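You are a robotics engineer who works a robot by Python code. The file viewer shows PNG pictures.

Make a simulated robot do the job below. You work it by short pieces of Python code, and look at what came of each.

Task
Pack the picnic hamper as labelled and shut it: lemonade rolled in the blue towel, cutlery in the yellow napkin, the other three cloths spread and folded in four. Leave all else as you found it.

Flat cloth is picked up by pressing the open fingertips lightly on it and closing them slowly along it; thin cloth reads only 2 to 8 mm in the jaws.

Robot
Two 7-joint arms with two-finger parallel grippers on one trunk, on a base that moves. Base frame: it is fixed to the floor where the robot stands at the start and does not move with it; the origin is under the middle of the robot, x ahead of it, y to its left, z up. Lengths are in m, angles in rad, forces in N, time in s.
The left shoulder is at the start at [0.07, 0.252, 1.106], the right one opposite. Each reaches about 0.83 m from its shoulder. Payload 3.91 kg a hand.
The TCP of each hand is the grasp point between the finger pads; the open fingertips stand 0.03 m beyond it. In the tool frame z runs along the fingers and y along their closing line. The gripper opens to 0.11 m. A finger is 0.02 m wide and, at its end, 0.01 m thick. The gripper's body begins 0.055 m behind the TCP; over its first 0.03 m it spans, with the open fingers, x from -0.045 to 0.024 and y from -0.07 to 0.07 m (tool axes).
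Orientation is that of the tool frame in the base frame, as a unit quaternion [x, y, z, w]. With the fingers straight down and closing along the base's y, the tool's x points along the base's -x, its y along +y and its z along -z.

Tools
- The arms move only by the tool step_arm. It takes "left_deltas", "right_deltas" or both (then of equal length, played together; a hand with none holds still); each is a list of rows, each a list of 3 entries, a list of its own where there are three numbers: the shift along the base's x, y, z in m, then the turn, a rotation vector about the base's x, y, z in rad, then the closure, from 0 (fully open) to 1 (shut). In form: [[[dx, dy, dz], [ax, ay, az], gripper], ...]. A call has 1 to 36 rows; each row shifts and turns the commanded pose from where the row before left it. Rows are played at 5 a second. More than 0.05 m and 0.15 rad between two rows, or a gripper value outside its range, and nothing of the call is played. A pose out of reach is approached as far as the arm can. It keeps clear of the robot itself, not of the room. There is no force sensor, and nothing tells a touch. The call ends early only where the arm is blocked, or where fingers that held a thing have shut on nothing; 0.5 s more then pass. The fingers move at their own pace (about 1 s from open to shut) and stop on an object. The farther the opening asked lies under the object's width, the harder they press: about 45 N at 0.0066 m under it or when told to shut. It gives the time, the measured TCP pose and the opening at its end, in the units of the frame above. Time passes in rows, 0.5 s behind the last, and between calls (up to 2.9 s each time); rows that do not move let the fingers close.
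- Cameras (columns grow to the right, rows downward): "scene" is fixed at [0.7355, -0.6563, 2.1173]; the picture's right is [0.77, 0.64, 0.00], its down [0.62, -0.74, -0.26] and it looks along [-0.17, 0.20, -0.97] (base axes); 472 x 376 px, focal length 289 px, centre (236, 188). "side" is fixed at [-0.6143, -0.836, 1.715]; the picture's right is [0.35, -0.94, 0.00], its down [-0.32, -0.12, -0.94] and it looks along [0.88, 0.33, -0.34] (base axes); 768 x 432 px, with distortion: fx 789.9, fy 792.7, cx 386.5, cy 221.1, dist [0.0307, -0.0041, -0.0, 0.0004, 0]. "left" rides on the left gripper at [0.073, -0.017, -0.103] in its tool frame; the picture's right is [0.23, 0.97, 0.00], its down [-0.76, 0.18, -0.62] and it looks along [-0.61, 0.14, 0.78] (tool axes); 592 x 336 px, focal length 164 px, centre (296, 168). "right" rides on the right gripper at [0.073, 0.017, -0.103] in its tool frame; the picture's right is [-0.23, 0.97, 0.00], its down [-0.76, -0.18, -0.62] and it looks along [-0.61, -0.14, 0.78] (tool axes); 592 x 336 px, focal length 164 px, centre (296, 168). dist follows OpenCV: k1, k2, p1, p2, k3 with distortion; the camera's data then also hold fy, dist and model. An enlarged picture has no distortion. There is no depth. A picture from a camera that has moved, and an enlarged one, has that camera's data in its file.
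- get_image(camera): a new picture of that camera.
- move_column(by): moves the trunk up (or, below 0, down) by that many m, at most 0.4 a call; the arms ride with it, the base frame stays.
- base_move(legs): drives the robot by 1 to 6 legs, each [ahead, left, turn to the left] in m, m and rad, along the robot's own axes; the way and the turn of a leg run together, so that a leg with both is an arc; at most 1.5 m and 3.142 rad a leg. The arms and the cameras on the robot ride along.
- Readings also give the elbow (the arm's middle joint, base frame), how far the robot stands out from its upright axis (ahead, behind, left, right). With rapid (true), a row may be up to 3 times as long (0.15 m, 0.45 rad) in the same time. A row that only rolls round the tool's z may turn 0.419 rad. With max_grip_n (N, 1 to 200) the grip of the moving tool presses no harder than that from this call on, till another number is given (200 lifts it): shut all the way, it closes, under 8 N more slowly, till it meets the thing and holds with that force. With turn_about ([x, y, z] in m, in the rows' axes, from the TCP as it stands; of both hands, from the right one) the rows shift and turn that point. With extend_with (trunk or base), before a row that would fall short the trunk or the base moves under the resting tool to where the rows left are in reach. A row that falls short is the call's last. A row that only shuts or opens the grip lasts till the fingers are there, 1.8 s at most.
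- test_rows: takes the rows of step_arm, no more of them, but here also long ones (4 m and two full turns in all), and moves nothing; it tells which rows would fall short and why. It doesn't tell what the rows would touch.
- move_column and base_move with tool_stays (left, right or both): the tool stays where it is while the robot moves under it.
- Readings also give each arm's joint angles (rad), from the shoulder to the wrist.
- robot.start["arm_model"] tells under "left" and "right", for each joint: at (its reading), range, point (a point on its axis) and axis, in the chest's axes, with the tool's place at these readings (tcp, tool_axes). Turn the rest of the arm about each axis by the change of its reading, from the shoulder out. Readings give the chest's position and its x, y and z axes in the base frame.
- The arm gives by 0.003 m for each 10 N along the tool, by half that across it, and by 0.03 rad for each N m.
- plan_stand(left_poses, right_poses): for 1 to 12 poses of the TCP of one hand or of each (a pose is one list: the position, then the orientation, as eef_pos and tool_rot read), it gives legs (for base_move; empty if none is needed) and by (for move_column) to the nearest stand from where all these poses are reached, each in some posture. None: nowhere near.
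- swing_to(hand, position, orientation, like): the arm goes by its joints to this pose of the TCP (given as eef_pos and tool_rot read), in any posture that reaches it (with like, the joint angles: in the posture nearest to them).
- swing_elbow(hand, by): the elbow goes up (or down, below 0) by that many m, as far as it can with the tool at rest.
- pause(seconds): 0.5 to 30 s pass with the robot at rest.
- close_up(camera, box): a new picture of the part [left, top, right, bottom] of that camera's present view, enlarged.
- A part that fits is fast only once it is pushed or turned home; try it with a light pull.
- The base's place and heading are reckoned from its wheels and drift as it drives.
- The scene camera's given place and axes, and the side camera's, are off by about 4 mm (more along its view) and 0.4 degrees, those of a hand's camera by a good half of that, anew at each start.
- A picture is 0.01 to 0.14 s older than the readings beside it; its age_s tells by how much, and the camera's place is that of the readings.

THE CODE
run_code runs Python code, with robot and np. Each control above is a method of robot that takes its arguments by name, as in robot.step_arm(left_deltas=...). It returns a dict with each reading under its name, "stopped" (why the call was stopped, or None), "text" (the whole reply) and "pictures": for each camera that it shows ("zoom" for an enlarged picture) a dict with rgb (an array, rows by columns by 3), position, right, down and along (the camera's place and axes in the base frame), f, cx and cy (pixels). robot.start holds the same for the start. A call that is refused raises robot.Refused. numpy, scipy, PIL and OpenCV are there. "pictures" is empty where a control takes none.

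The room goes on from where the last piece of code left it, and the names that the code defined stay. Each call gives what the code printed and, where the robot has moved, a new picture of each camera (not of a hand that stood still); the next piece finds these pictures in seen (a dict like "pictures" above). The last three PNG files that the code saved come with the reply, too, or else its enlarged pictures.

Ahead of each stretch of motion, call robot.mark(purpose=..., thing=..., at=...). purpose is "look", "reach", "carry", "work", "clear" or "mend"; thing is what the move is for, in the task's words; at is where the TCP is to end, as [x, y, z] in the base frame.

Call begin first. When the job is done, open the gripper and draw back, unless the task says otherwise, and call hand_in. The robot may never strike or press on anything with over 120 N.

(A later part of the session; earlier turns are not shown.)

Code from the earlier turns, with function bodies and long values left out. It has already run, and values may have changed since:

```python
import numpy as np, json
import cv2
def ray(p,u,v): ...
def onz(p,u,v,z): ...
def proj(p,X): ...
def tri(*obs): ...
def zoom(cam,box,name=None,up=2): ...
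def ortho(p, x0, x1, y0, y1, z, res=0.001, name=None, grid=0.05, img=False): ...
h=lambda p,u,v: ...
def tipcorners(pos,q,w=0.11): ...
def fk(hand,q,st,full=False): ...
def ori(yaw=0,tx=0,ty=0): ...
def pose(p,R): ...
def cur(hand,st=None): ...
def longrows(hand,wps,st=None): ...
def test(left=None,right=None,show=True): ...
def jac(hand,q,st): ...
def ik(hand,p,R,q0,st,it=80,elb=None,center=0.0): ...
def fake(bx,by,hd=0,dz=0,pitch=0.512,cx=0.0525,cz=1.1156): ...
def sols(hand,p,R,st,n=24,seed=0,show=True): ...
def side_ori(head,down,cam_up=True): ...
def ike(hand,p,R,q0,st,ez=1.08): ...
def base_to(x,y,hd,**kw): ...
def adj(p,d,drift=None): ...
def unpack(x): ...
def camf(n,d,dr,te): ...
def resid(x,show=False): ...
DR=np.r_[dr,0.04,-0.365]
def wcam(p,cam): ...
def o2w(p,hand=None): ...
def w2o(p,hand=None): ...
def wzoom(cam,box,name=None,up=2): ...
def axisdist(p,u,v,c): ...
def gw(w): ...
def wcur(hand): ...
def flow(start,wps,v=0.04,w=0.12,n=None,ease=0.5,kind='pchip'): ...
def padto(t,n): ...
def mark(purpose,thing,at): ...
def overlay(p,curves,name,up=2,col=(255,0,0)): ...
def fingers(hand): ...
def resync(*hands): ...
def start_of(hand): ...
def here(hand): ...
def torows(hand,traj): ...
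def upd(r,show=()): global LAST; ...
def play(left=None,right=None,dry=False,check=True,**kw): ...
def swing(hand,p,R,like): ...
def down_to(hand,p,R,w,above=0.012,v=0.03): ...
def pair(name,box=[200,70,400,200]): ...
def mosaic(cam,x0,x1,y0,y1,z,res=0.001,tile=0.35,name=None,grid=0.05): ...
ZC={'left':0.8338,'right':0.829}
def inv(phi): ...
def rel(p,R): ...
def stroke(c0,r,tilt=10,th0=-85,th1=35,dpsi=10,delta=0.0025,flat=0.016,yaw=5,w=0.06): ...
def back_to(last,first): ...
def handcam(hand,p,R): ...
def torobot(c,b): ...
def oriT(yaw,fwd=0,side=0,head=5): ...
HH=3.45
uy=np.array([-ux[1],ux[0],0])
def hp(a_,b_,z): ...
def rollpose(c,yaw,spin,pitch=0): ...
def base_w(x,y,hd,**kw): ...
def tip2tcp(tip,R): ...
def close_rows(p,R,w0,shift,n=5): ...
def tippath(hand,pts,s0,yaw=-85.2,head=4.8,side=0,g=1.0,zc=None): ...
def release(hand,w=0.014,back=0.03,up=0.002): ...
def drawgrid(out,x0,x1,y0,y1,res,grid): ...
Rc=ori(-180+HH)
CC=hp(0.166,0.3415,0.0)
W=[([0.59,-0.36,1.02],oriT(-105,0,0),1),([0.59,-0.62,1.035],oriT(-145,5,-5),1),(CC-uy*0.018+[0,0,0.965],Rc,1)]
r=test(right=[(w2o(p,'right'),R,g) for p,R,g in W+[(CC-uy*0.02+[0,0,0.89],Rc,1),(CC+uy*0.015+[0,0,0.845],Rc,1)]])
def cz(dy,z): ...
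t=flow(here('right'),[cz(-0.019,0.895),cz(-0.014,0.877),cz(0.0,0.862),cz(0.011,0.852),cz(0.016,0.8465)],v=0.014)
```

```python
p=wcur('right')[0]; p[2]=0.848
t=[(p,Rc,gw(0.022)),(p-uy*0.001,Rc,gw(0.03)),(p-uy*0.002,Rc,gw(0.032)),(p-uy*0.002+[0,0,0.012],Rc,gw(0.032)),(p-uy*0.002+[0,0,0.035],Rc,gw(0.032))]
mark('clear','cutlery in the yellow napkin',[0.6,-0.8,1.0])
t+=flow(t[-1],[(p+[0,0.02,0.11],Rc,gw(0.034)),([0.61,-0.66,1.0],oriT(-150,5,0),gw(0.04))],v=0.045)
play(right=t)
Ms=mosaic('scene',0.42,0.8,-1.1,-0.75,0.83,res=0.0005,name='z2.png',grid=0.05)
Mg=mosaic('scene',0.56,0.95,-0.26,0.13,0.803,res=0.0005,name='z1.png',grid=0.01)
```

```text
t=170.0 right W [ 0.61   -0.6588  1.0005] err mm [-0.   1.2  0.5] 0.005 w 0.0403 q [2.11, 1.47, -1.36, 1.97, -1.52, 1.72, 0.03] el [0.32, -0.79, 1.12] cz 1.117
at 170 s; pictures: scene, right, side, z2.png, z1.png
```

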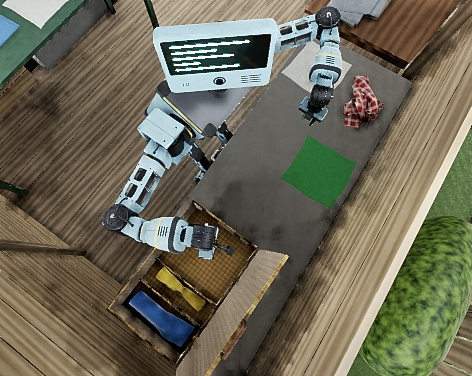

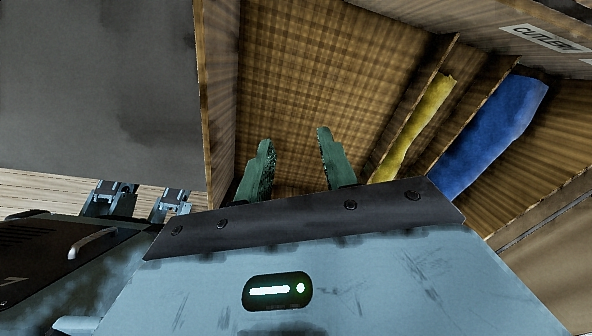

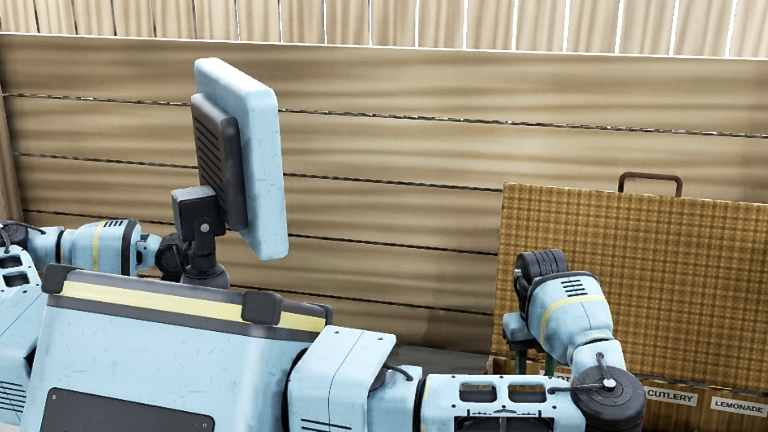

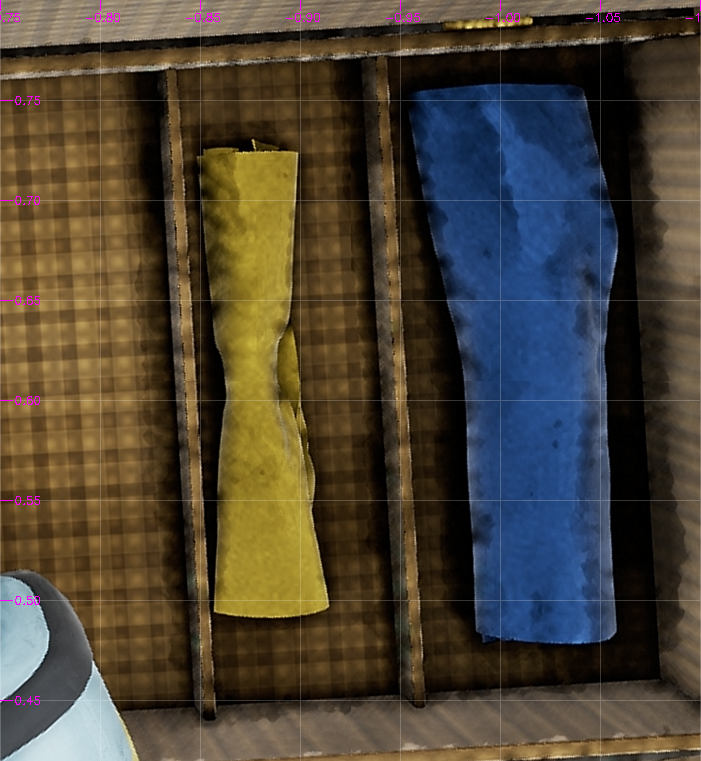

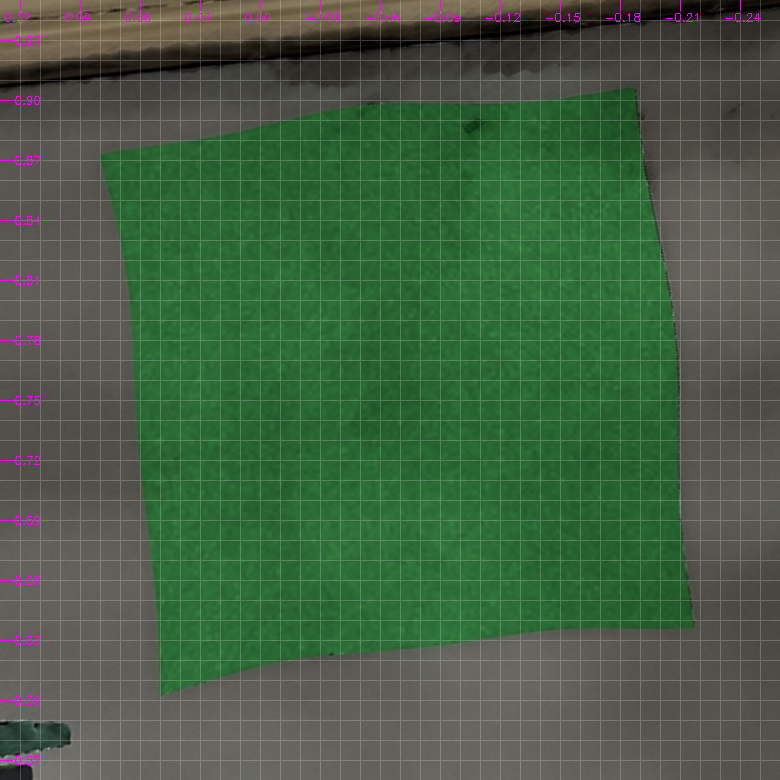

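```python
def axes(head): 
    a_=np.radians(head); return np.array([np.cos(a_),np.sin(a_),0]),np.array([-np.sin(a_),np.cos(a_),0])
gx,gy=axes(7); Rg7=ori(-83); W0=0.04
pL=np.array([0.7415,0.042,0.8315]); pR=np.array([0.7695,-0.187,0.8295])
tr_=flow(here('right'),[([0.64,-0.45,0.995],oriT(-115,3,0),gw(W0)),([0.73,-0.26,0.92],oriT(-88,0,0),gw(W0)),(pR+[0,0,0.03],Rg7,gw(W0))],v=0.045,w=0.13)
tl_=flow(here('left'),[(pL+[0,0,0.03],Rg7,gw(W0))],n=len(tr_))
mark('reach','green cloth',pR)
play(left=tl_,right=tr_)
Ml=mosaic('left',0.56,0.95,-0.1,0.13,0.803,res=0.0005,name='z1.png',tile=0.25,grid=0.01)
Mr=mosaic('right',0.56,0.95,-0.26,-0.03,0.803,res=0.0005,name='z2.png',tile=0.25,grid=0.01)
```

```text
t=173.1 left W [0.7407 0.042  0.8616] err mm [-0.8  0.   0.1] 0.006 w 0.0389 q [2.12, 0.61, -1.83, 1.4, 1.65, -1.35, -0.74] el [0.5, 0.22, 1.12] cz 1.1204
t=173.1 right W [ 0.7689 -0.1867  0.86  ] err mm [-0.6  0.3  0.5] 0.005 w 0.0403 q [1.94, 0.0, -1.55, 0.93, -1.7, 1.51, -0.72] el [0.57, -0.42, 1.07] cz 1.1204
at 173 s; pictures: scene, right, left, side, z1.png, z2.png
```

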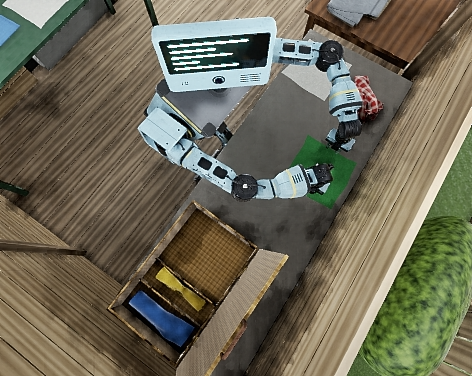

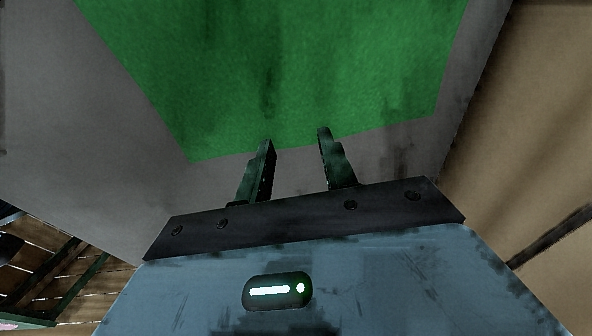

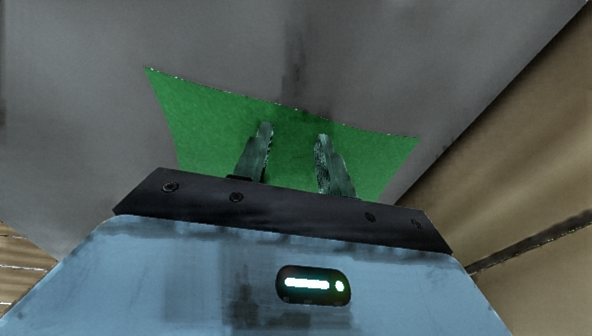

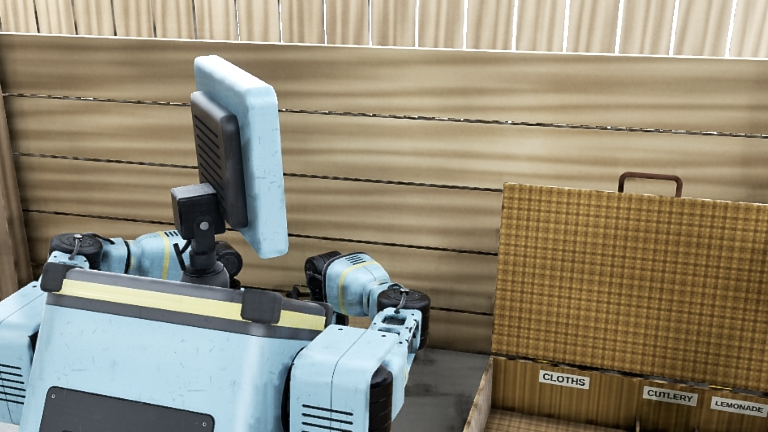

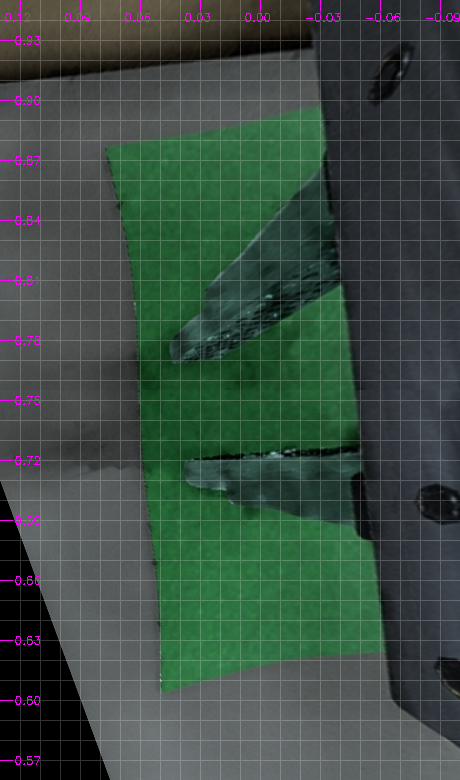

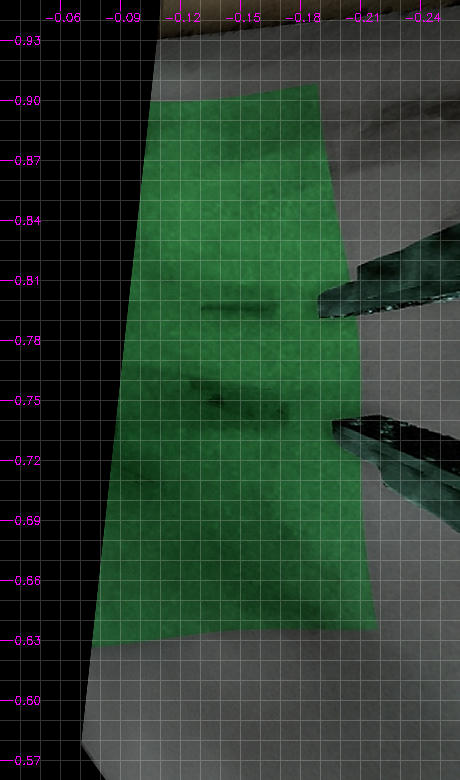

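```python
pL=np.array([0.743,0.039,0.8315]); pR=np.array([0.770,-0.188,0.8295])
play(left=down_to('left',pL,Rg7,W0),right=down_to('right',pR,Rg7,W0))
```

```text
t=174.1 left W [0.7427 0.0398 0.8339] err mm [-0.3  0.8  2.4] 0.006 w 0.0389 q [2.07, 0.6, -1.83, 1.36, 1.62, -1.31, -0.73] el [0.5, 0.22, 1.1] cz 1.1207
t=174.1 right W [ 0.7696 -0.1877  0.8317] err mm [-0.4  0.3  2.2] 0.006 w 0.0403 q [1.9, -0.01, -1.57, 0.9, -1.72, 1.46, -0.74] el [0.57, -0.41, 1.05] cz 1.1207
at 174 s; pictures: scene, right, left, side
```

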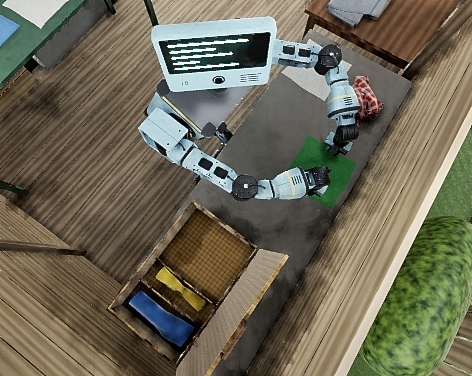

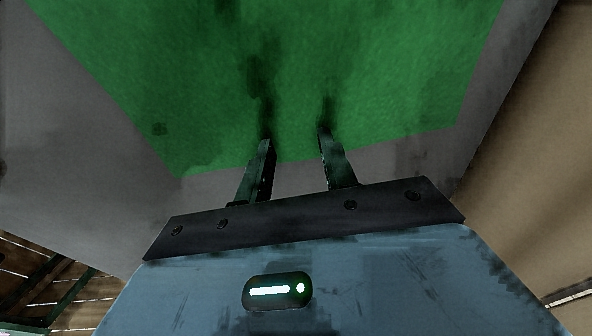

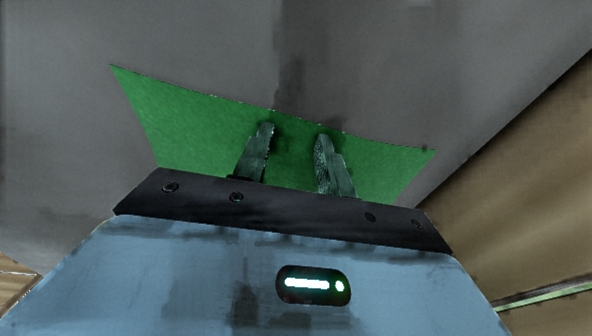

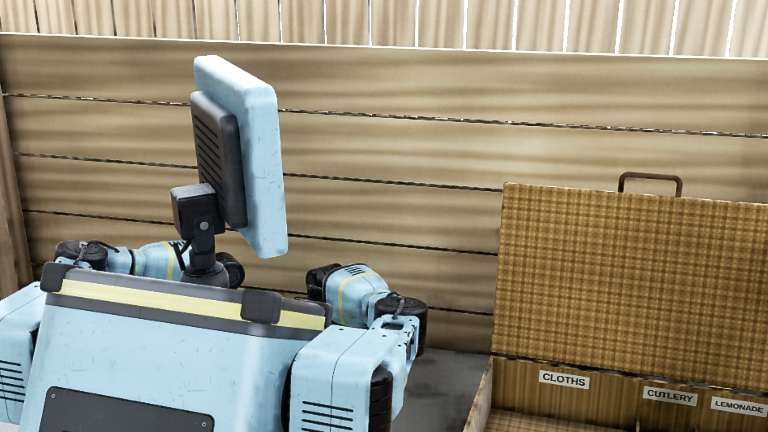

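```python
Z3=np.zeros(3)
mark('work','green cloth',pR+[-0.2,0,0])
play(left=close_rows(pL,Rg7,W0,Z3,6),right=close_rows(pR,Rg7,W0,Z3,6),max_grip_n=35)
Ml=mosaic('left',0.56,0.95,-0.1,0.13,0.803,res=0.0005,name='z1.png',tile=0.25,grid=0.01)
Mr=mosaic('right',0.56,0.95,-0.26,-0.03,0.803,res=0.0005,name='z2.png',tile=0.25,grid=0.01)
pa,pb=pair('z3.png',[240,85,360,170])
```

```text
t=177.5 left W [0.7431 0.0389 0.834 ] err mm [ 0.1 -0.1  2.5] 0.008 w 0.0018 q [2.11, 0.59, -1.87, 1.38, 1.65, -1.29, -0.73] el [0.5, 0.22, 1.1] cz 1.1154
t=177.5 right W [ 0.7696 -0.1868  0.8317] err mm [-0.4  1.2  2.2] 0.007 w 0.0018 q [1.92, -0.0, -1.56, 0.9, -1.71, 1.48, -0.73] el [0.57, -0.41, 1.05] cz 1.1154
at 178 s; pictures: scene, right, left, side, z1.png, z2.png, z3.png
```

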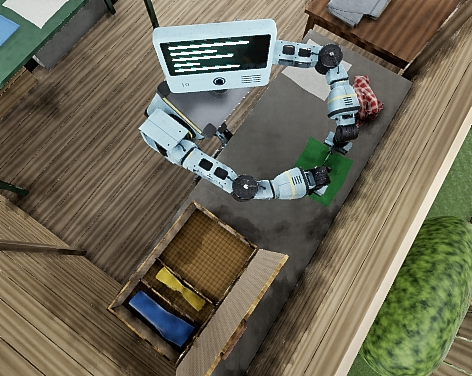

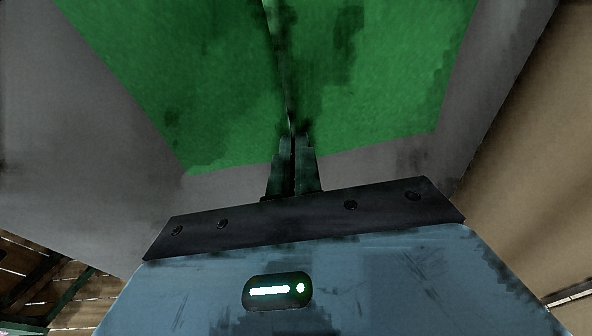

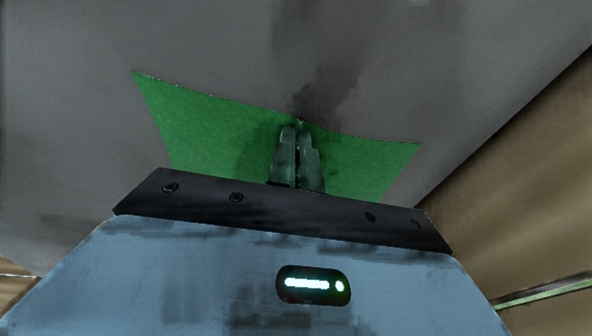

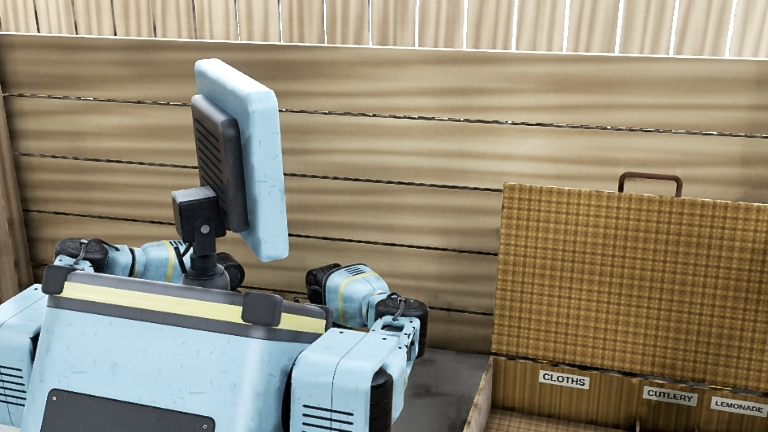

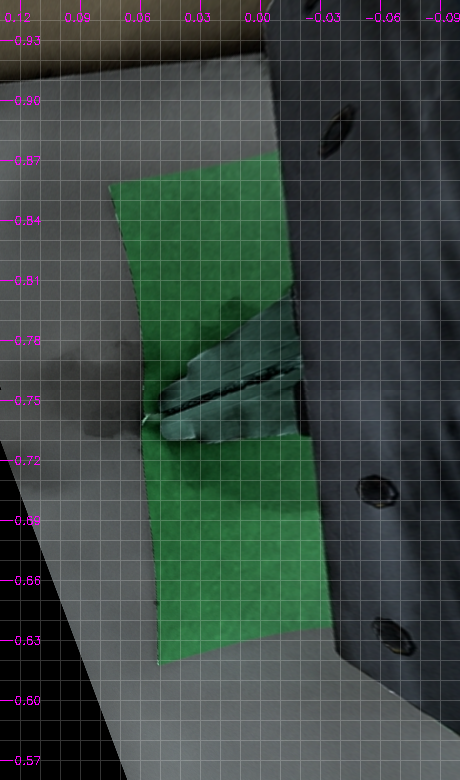

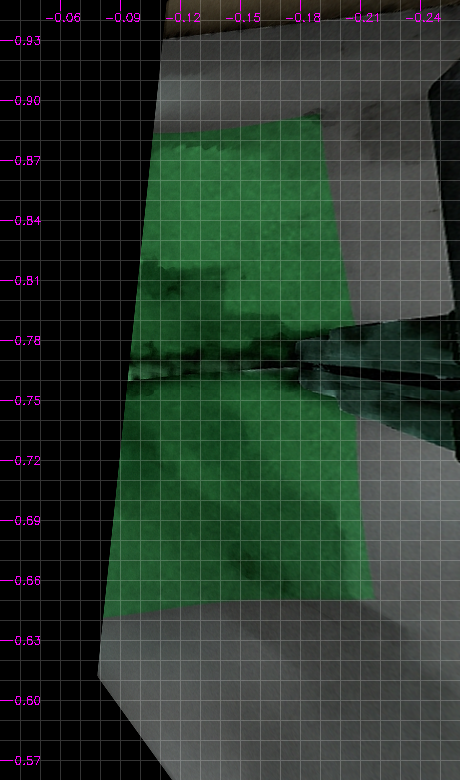

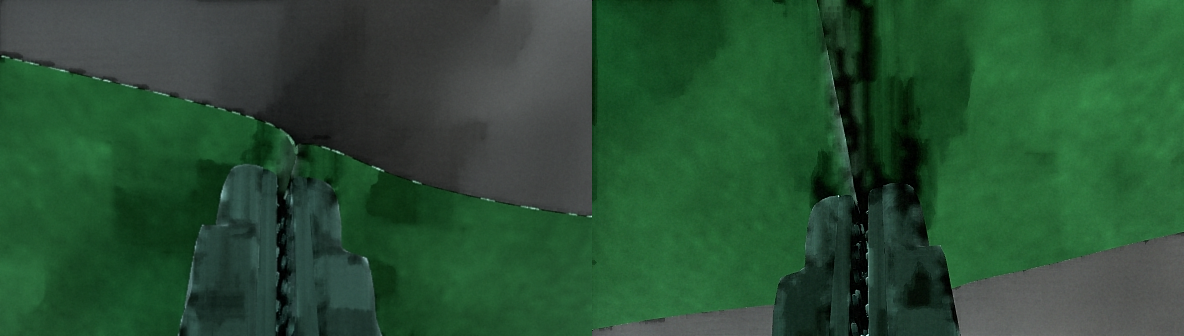

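```python
def pairpath(pts,head,yaw=None,spread=0.0):
    "pts: (shift along, shift across, tip height, forward lean); from where the fingertips are now"
    e1,e2=axes(head); out={}
    for h_,sg in(('left',1),('right',-1)):
        p,R,_=here(h_); tip=p+R.apply([0,0,0.03]); o=[]
        for i,(d,c,z,f) in enumerate(pts):
            Q=oriT(head-90 if yaw is None else yaw,f,0,head); T=tip+e1*d+e2*(c+sg*spread*min(1,(i+1)/4)); T[2]=ZC[h_]-0.03+z
            o.append((tip2tcp(T,Q),Q,1.0))
        out[h_]=o
    return out
up=[(0,0,0.01,0),(0,0,0.03,0),(0,0,0.055,0),(0,0,0.08,0),(0,0,0.105,0),(0,-0.005,0.125,0),(0,-0.02,0.14,0),(0,-0.05,0.145,0),(0,-0.085,0.145,0),(0,-0.115,0.143,0),(0,-0.13,0.14,0),(0,-0.135,0.138,0)]
pp=pairpath(up,7,spread=0.001); play(**pp)
pa=wzoom('left',[160,40,440,200],'z1.png'); ps=wzoom('side',[280,300,520,432],'z2.png',1); pc=wzoom('scene',[260,140,350,220],'z3.png')
```

```text
t=180.5 left W [ 0.7588 -0.094   0.9725] err mm [-0.5  0.   0.7] 0.004 w 0.0018 q [2.29, 0.29, -1.76, 1.21, 1.8, -1.52, -0.6] el [0.54, 0.12, 1.17] cz 1.1169
t=180.5 right W [ 0.7865 -0.322   0.9702] err mm [-0.1  1.   0.2] 0.002 w 0.0018 q [2.1, 0.35, -1.45, 1.19, -1.6, 1.7, -0.81] el [0.57, -0.53, 1.12] cz 1.1169
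at 181 s; pictures: scene, right, left, side, z1.png, z2.png, z3.png
```

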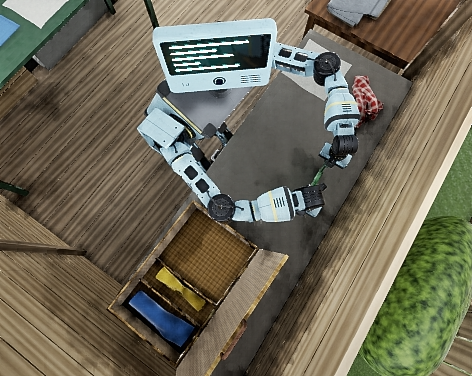

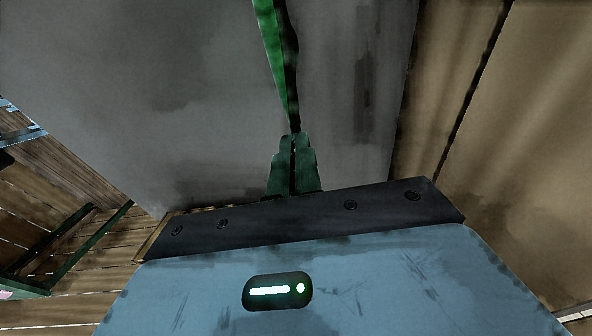

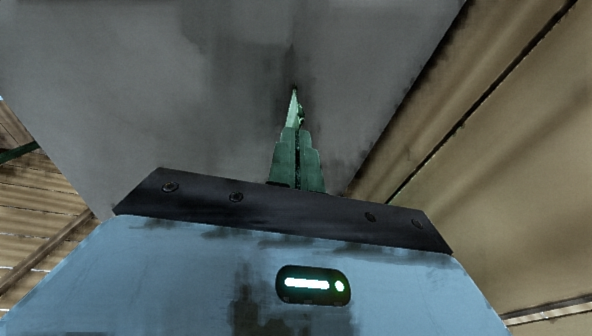

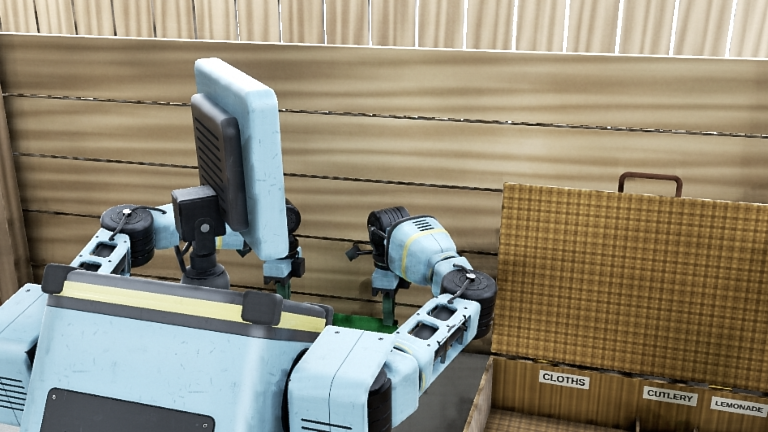

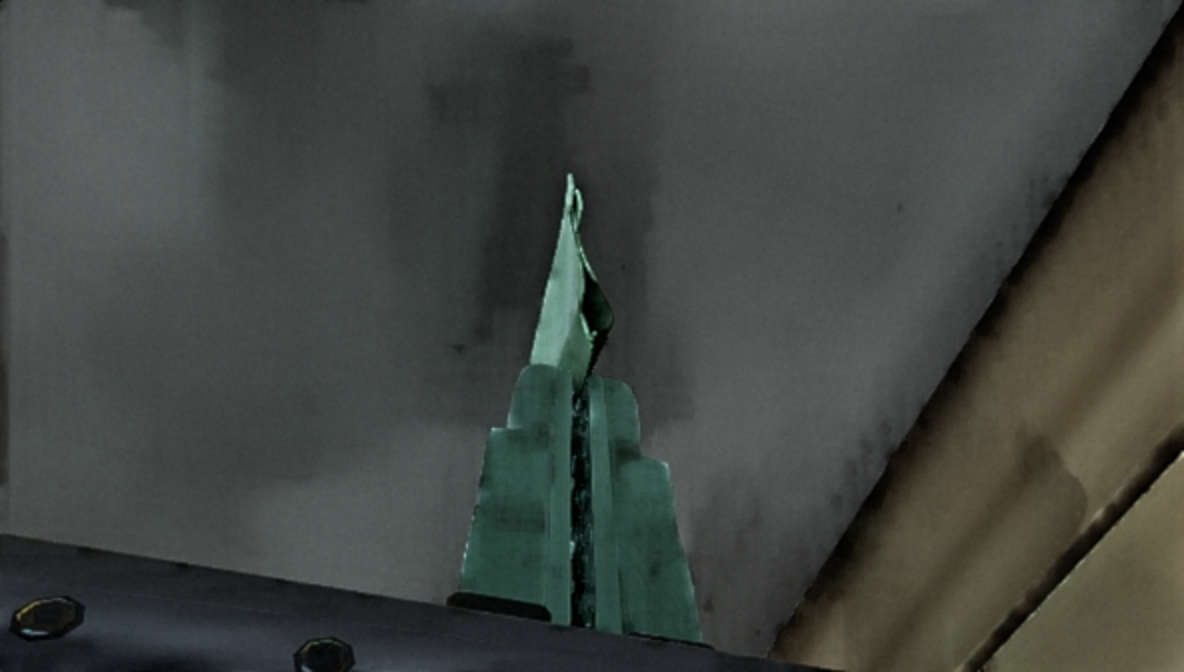

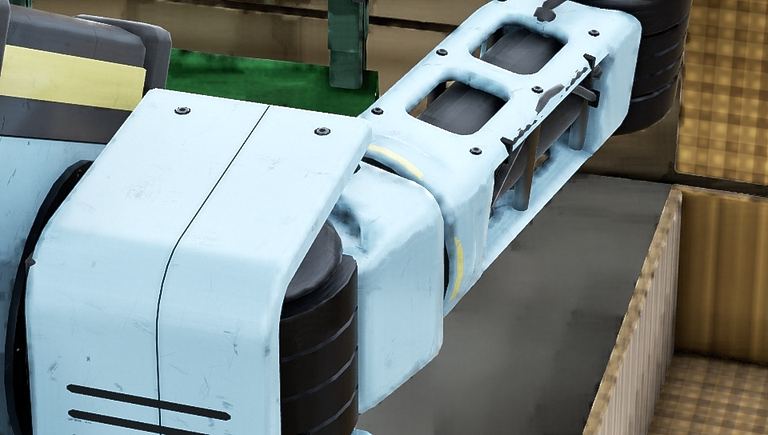

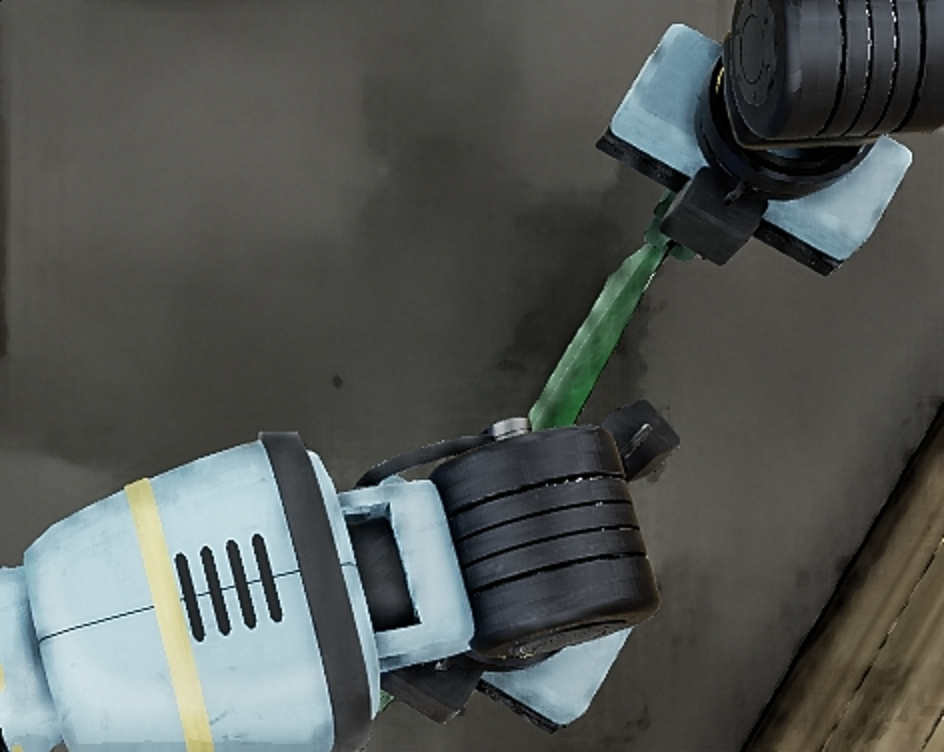

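```python
def laypts(L,extra=0.03,hend=0.013,fend=45,n=11,sg=-1,h0=None):
    "draw along sg*e1 while sinking"
    out=[]; h0=h0 or L+0.012
    for i in range(1,n+1):
        u=i/n; z=h0+(hend-h0)*min(1,u*1.08); d=(L+extra)*u
        out.append((sg*d,0,z,-sg*fend*min(1,u*1.1)))
    return out
lp=laypts(0.12,0.035); print(np.round(lp,3).tolist())
pp=pairpath(lp,7); play(**pp)
pa=wzoom('left',[200,40,440,200],'z1.png')
Ms=mosaic('scene',0.52,0.85,-0.42,-0.02,0.805,res=0.0005,name='z2.png',grid=0.01)
```

```text
[[-0.014, 0.0, 0.12, 4.5], [-0.028, 0.0, 0.109, 9.0], [-0.042, 0.0, 0.097, 13.5], [-0.056, 0.0, 0.085, 18.0], [-0.07, 0.0, 0.074, 22.5], [-0.085, 0.0, 0.062, 27.0], [-0.099, 0.0, 0.05, 31.5], [-0.113, 0.0, 0.039, 36.0], [-0.127, 0.0, 0.027, 40.5], [-0.141, 0.0, 0.015, 45.0], [-0.155, 0.0, 0.013, 45.0]]
t=183.3 left W [ 0.5841 -0.1158  0.838 ] err mm [-0.3 -0.3  0. ] 0.003 w 0.0018 q [2.16, 0.3, -2.14, 2.3, 0.59, -1.59, 0.7] el [0.54, 0.13, 1.12] cz 1.117
t=183.3 right W [ 0.6111 -0.3433  0.8362] err mm [-0.6  1.1  0. ] 0.004 w 0.0018 q [1.74, 0.76, -1.78, 2.38, -2.85, 1.52, 0.1] el [0.5, -0.66, 1.01] cz 1.117
at 183 s; pictures: scene, right, left, side, z1.png, z2.png
```

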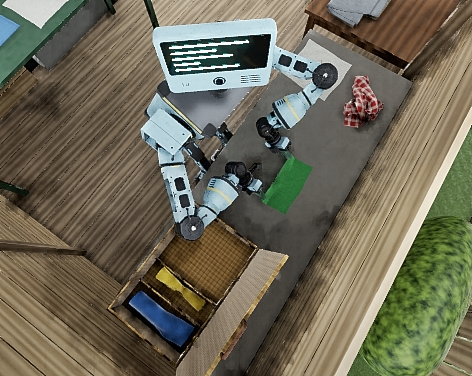

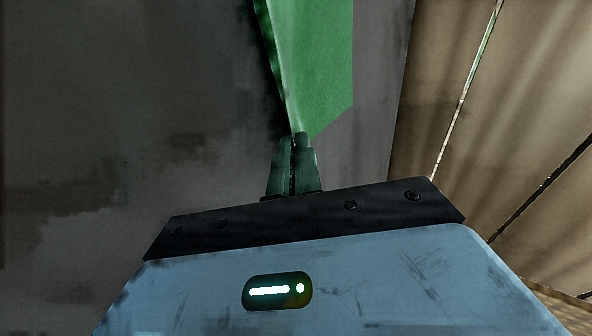

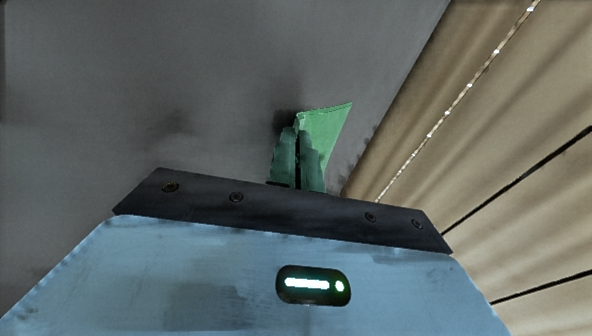

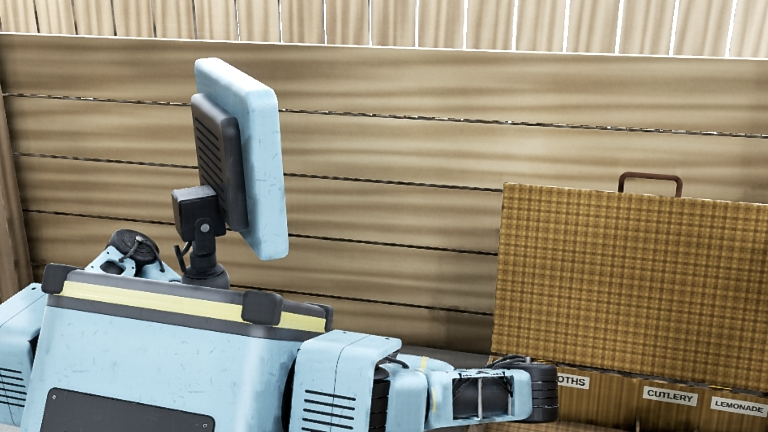

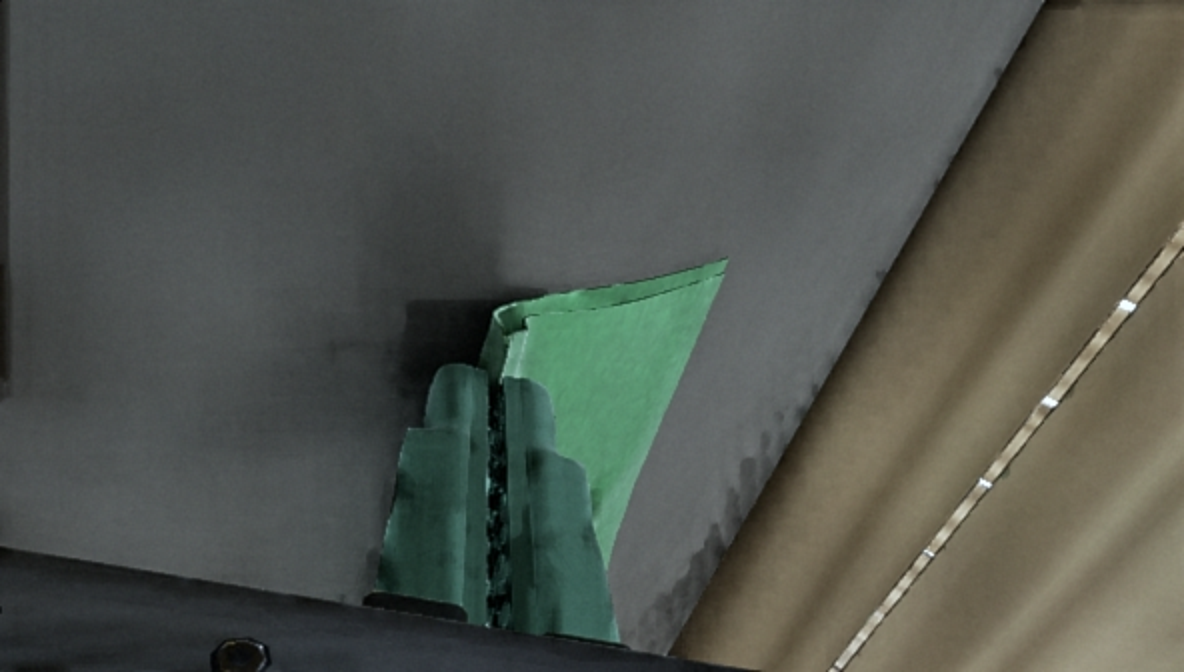

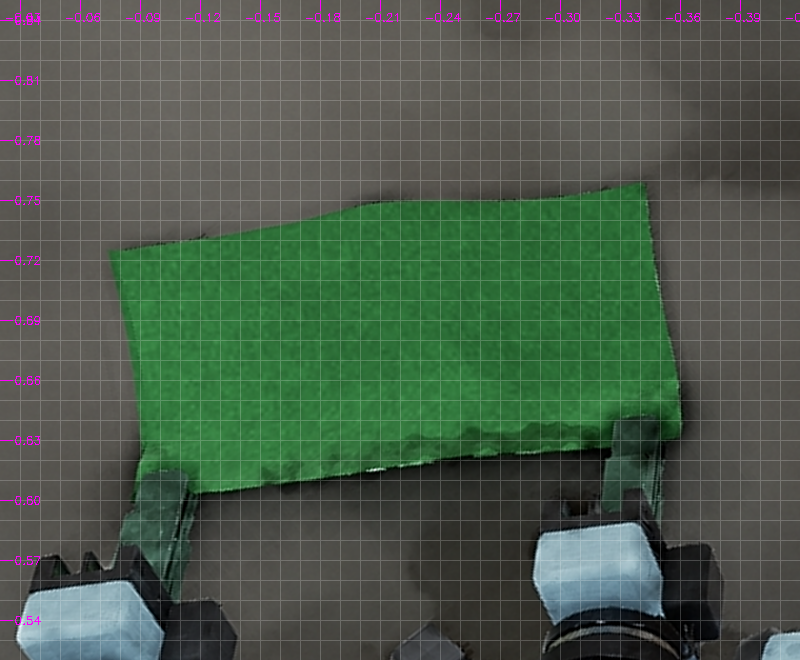

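```python
def letgo(hand,head,sg=-1,f0=45,yaw=None,w=0.014):
    e1,e2=axes(head); p,R,_=here(hand); tip=p+R.apply([0,0,0.03]); o=[]
    for d,dz,f in [(0,0.001,f0),(0,0.003,f0),(0.006,0.006,f0-2),(0.014,0.012,f0-7),(0.02,0.026,f0-14),(0.02,0.045,f0-21)]:
        Q=oriT(head-90 if yaw is None else yaw,-sg*f,0,head); o.append((tip2tcp(tip+e1*sg*d+[0,0,dz],Q),Q,gw(w)))
    return o
tl_=letgo('left',7); tr_=letgo('right',7)
R2_=ori(-173); Pm=np.array([0.674,-0.218,0.885])
tl_+=flow(tl_[-1],[([0.60,-0.02,0.93],oriT(-83,8,0),gw(0.03)),([0.60,0.10,0.97],ori(-83),gw(0.04))],v=0.04)
tr_+=flow(tr_[-1],[([0.635,-0.29,0.90],oriT(-115,8,0),gw(0.03)),(Pm,R2_,gw(0.045))],v=0.03,w=0.14)
mark('reach','green cloth',Pm-[0,0,0.055])
play(left=tl_,right=tr_)
Mr=mosaic('right',0.55,0.80,-0.40,-0.04,0.805,res=0.0005,name='z1.png',tile=0.25,grid=0.01)
Ms=mosaic('scene',0.55,0.80,-0.40,-0.04,0.805,res=0.0005,name='z2.png',grid=0.01)
```

```text
t=188.4 left W [0.5991 0.1    0.9695] err mm [-0.9 -0.  -0.5] 0.002 w 0.0405 q [2.46, 1.05, -1.86, 2.02, 1.75, -1.52, -0.56] el [0.38, 0.33, 1.17] cz 1.1169
t=188.4 right W [ 0.6731 -0.2175  0.8846] err mm [-0.9  0.5 -0.4] 0.006 w 0.0461 q [1.84, 0.25, -1.37, 1.56, -1.81, 1.71, 1.2] el [0.56, -0.5, 1.03] cz 1.1169
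at 188 s; pictures: scene, right, left, side, z1.png, z2.png
```

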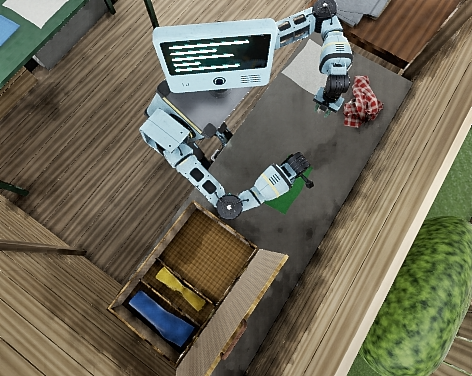

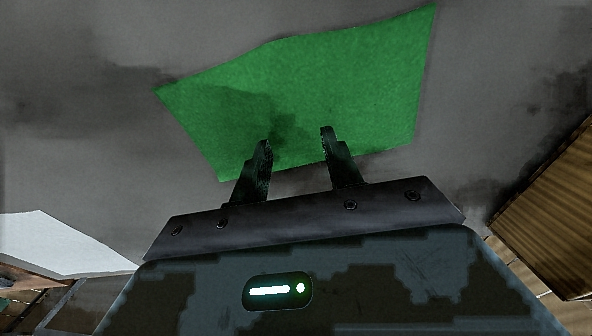

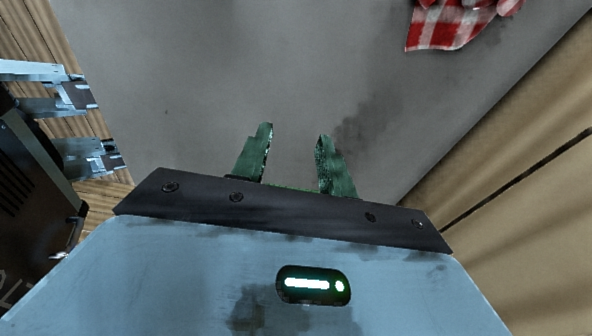

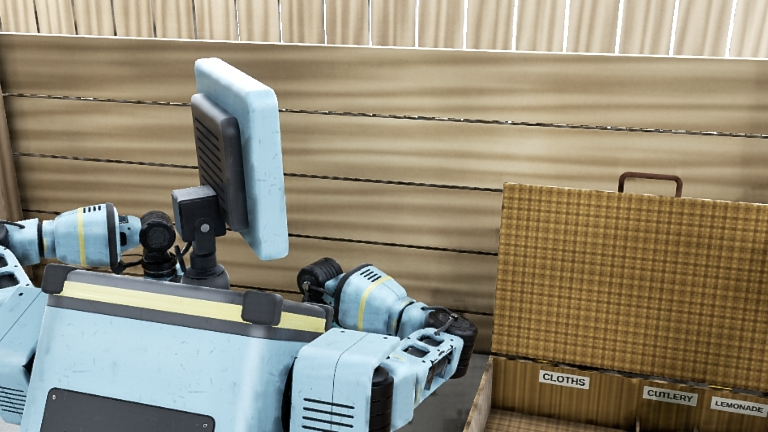

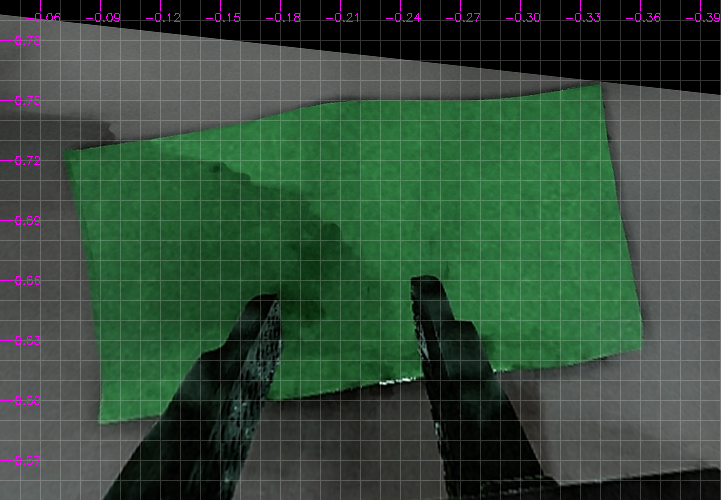

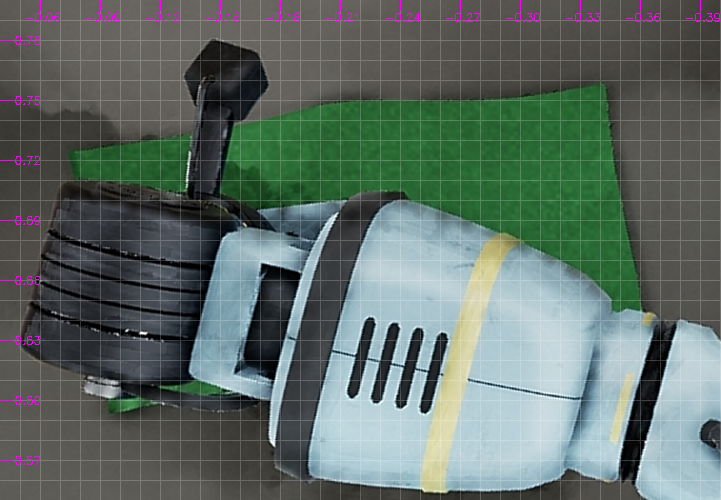

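```python
upd(robot.swing_elbow(hand='right',by=0.09),('right',))
resync('right')
R2_=ori(-172.5); Pm=np.array([0.677,-0.2175,0.8305]); W0=0.045
play(right=down_to('right',Pm,R2_,W0))
```

```text
t=189.6 right W [ 0.6731 -0.2176  0.885 ] w 0.0461 q [2.17, 0.24, -1.8, 1.56, -1.48, 1.37, 1.23] el [0.57, -0.5, 1.13]
t=191.3 right W [ 0.6775 -0.2169  0.8316] err mm [0.5 0.6 1.1] 0.006 w 0.0452 q [2.07, 0.22, -1.84, 1.5, -1.56, 1.3, 1.19] el [0.57, -0.49, 1.1] cz 1.1176
at 191 s; pictures: scene, right, side
```

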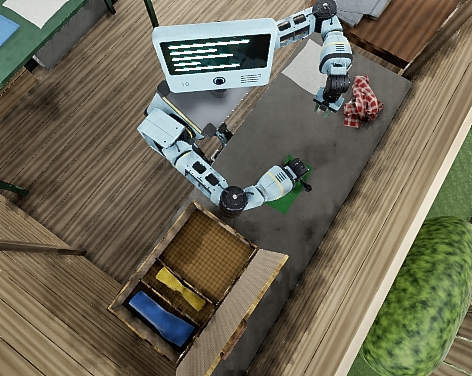

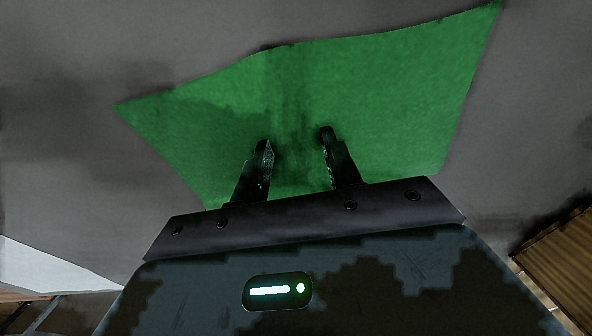

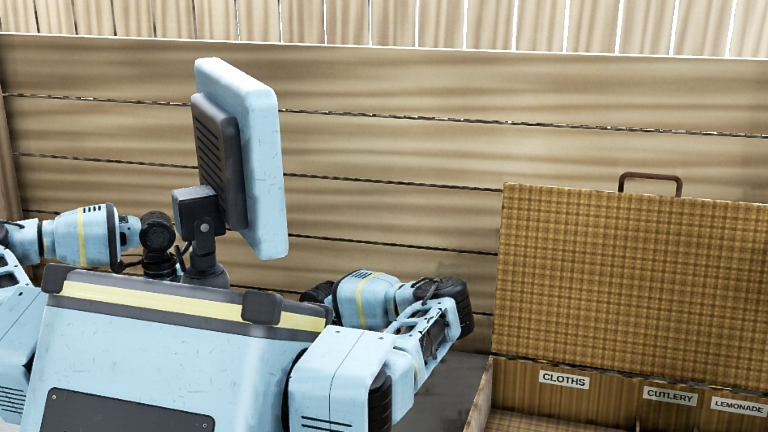

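```python
Pm[2]=0.8293
mark('work','green cloth',Pm+[0,0,0.15])
play(right=[(Pm,R2_,gw(W0))]+close_rows(Pm,R2_,W0,Z3,7),max_grip_n=35)
Mr=mosaic('right',0.55,0.80,-0.40,-0.04,0.805,res=0.0005,name='z1.png',tile=0.25,grid=0.01)
pb=wzoom('right',[190,10,400,190],'z2.png')
```

```text
t=195.1 right W [ 0.6776 -0.2173  0.8316] err mm [0.6 0.2 2.3] 0.008 w 0.0068 q [2.07, 0.23, -1.84, 1.51, -1.56, 1.3, 1.19] el [0.57, -0.49, 1.1] cz 1.1176
at 195 s; pictures: scene, right, side, z1.png, z2.png
```

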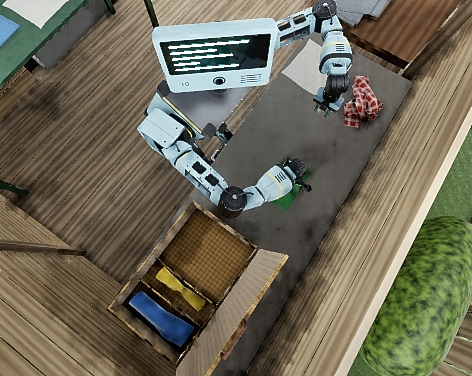

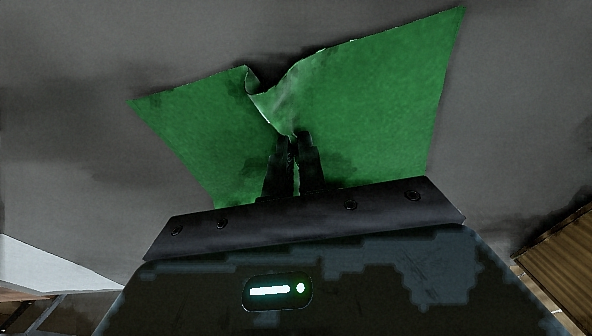

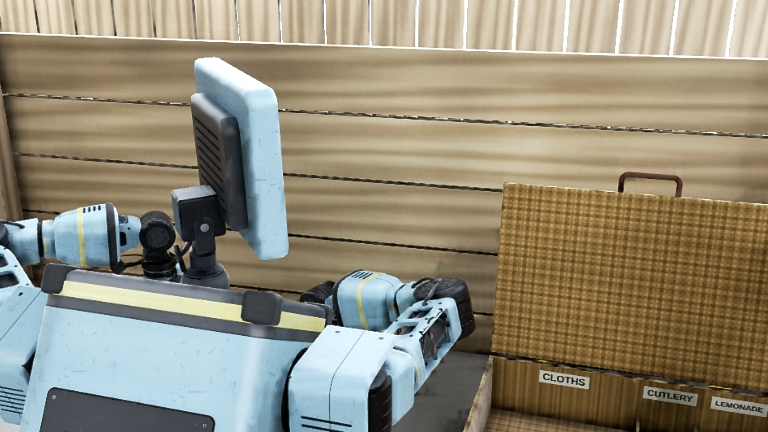

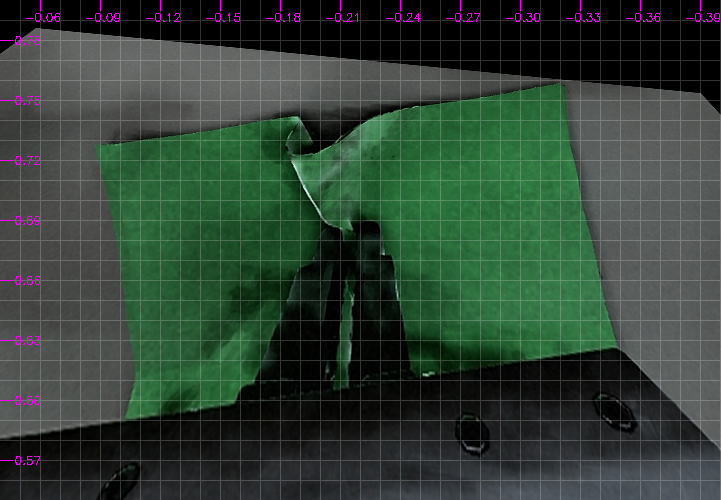

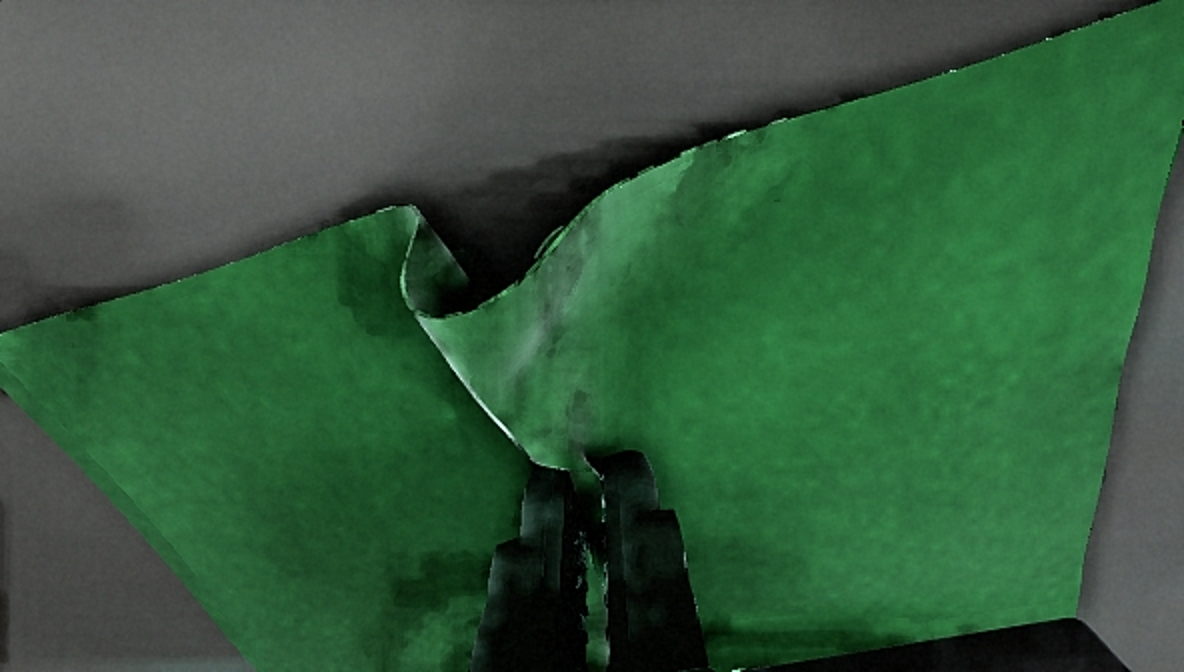

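```python
p=here('right')[0]
t=[(np.r_[p[:2],ZC['right']+z],R2_,1.0) for z in (0.01,0.028,0.05,0.075,0.10,0.125,0.145,0.16)]
play(right=t)
pb=wzoom('right',[190,0,400,190],'z1.png'); pc=wzoom('scene',[255,140,335,215],'z3.png'); ps=wzoom('side',[300,280,460,400],'z2.png',1)
```

```text
t=197.4 right W [ 0.6775 -0.2173  0.9918] err mm [ 0.5  0.2 -0.2] 0.012 w 0.0022 q [2.32, 0.25, -1.68, 1.52, -1.33, 1.53, 1.16] el [0.56, -0.5, 1.18] cz 1.1172
at 199 s; pictures: scene, right, side, z1.png, z3.png, z2.png
```

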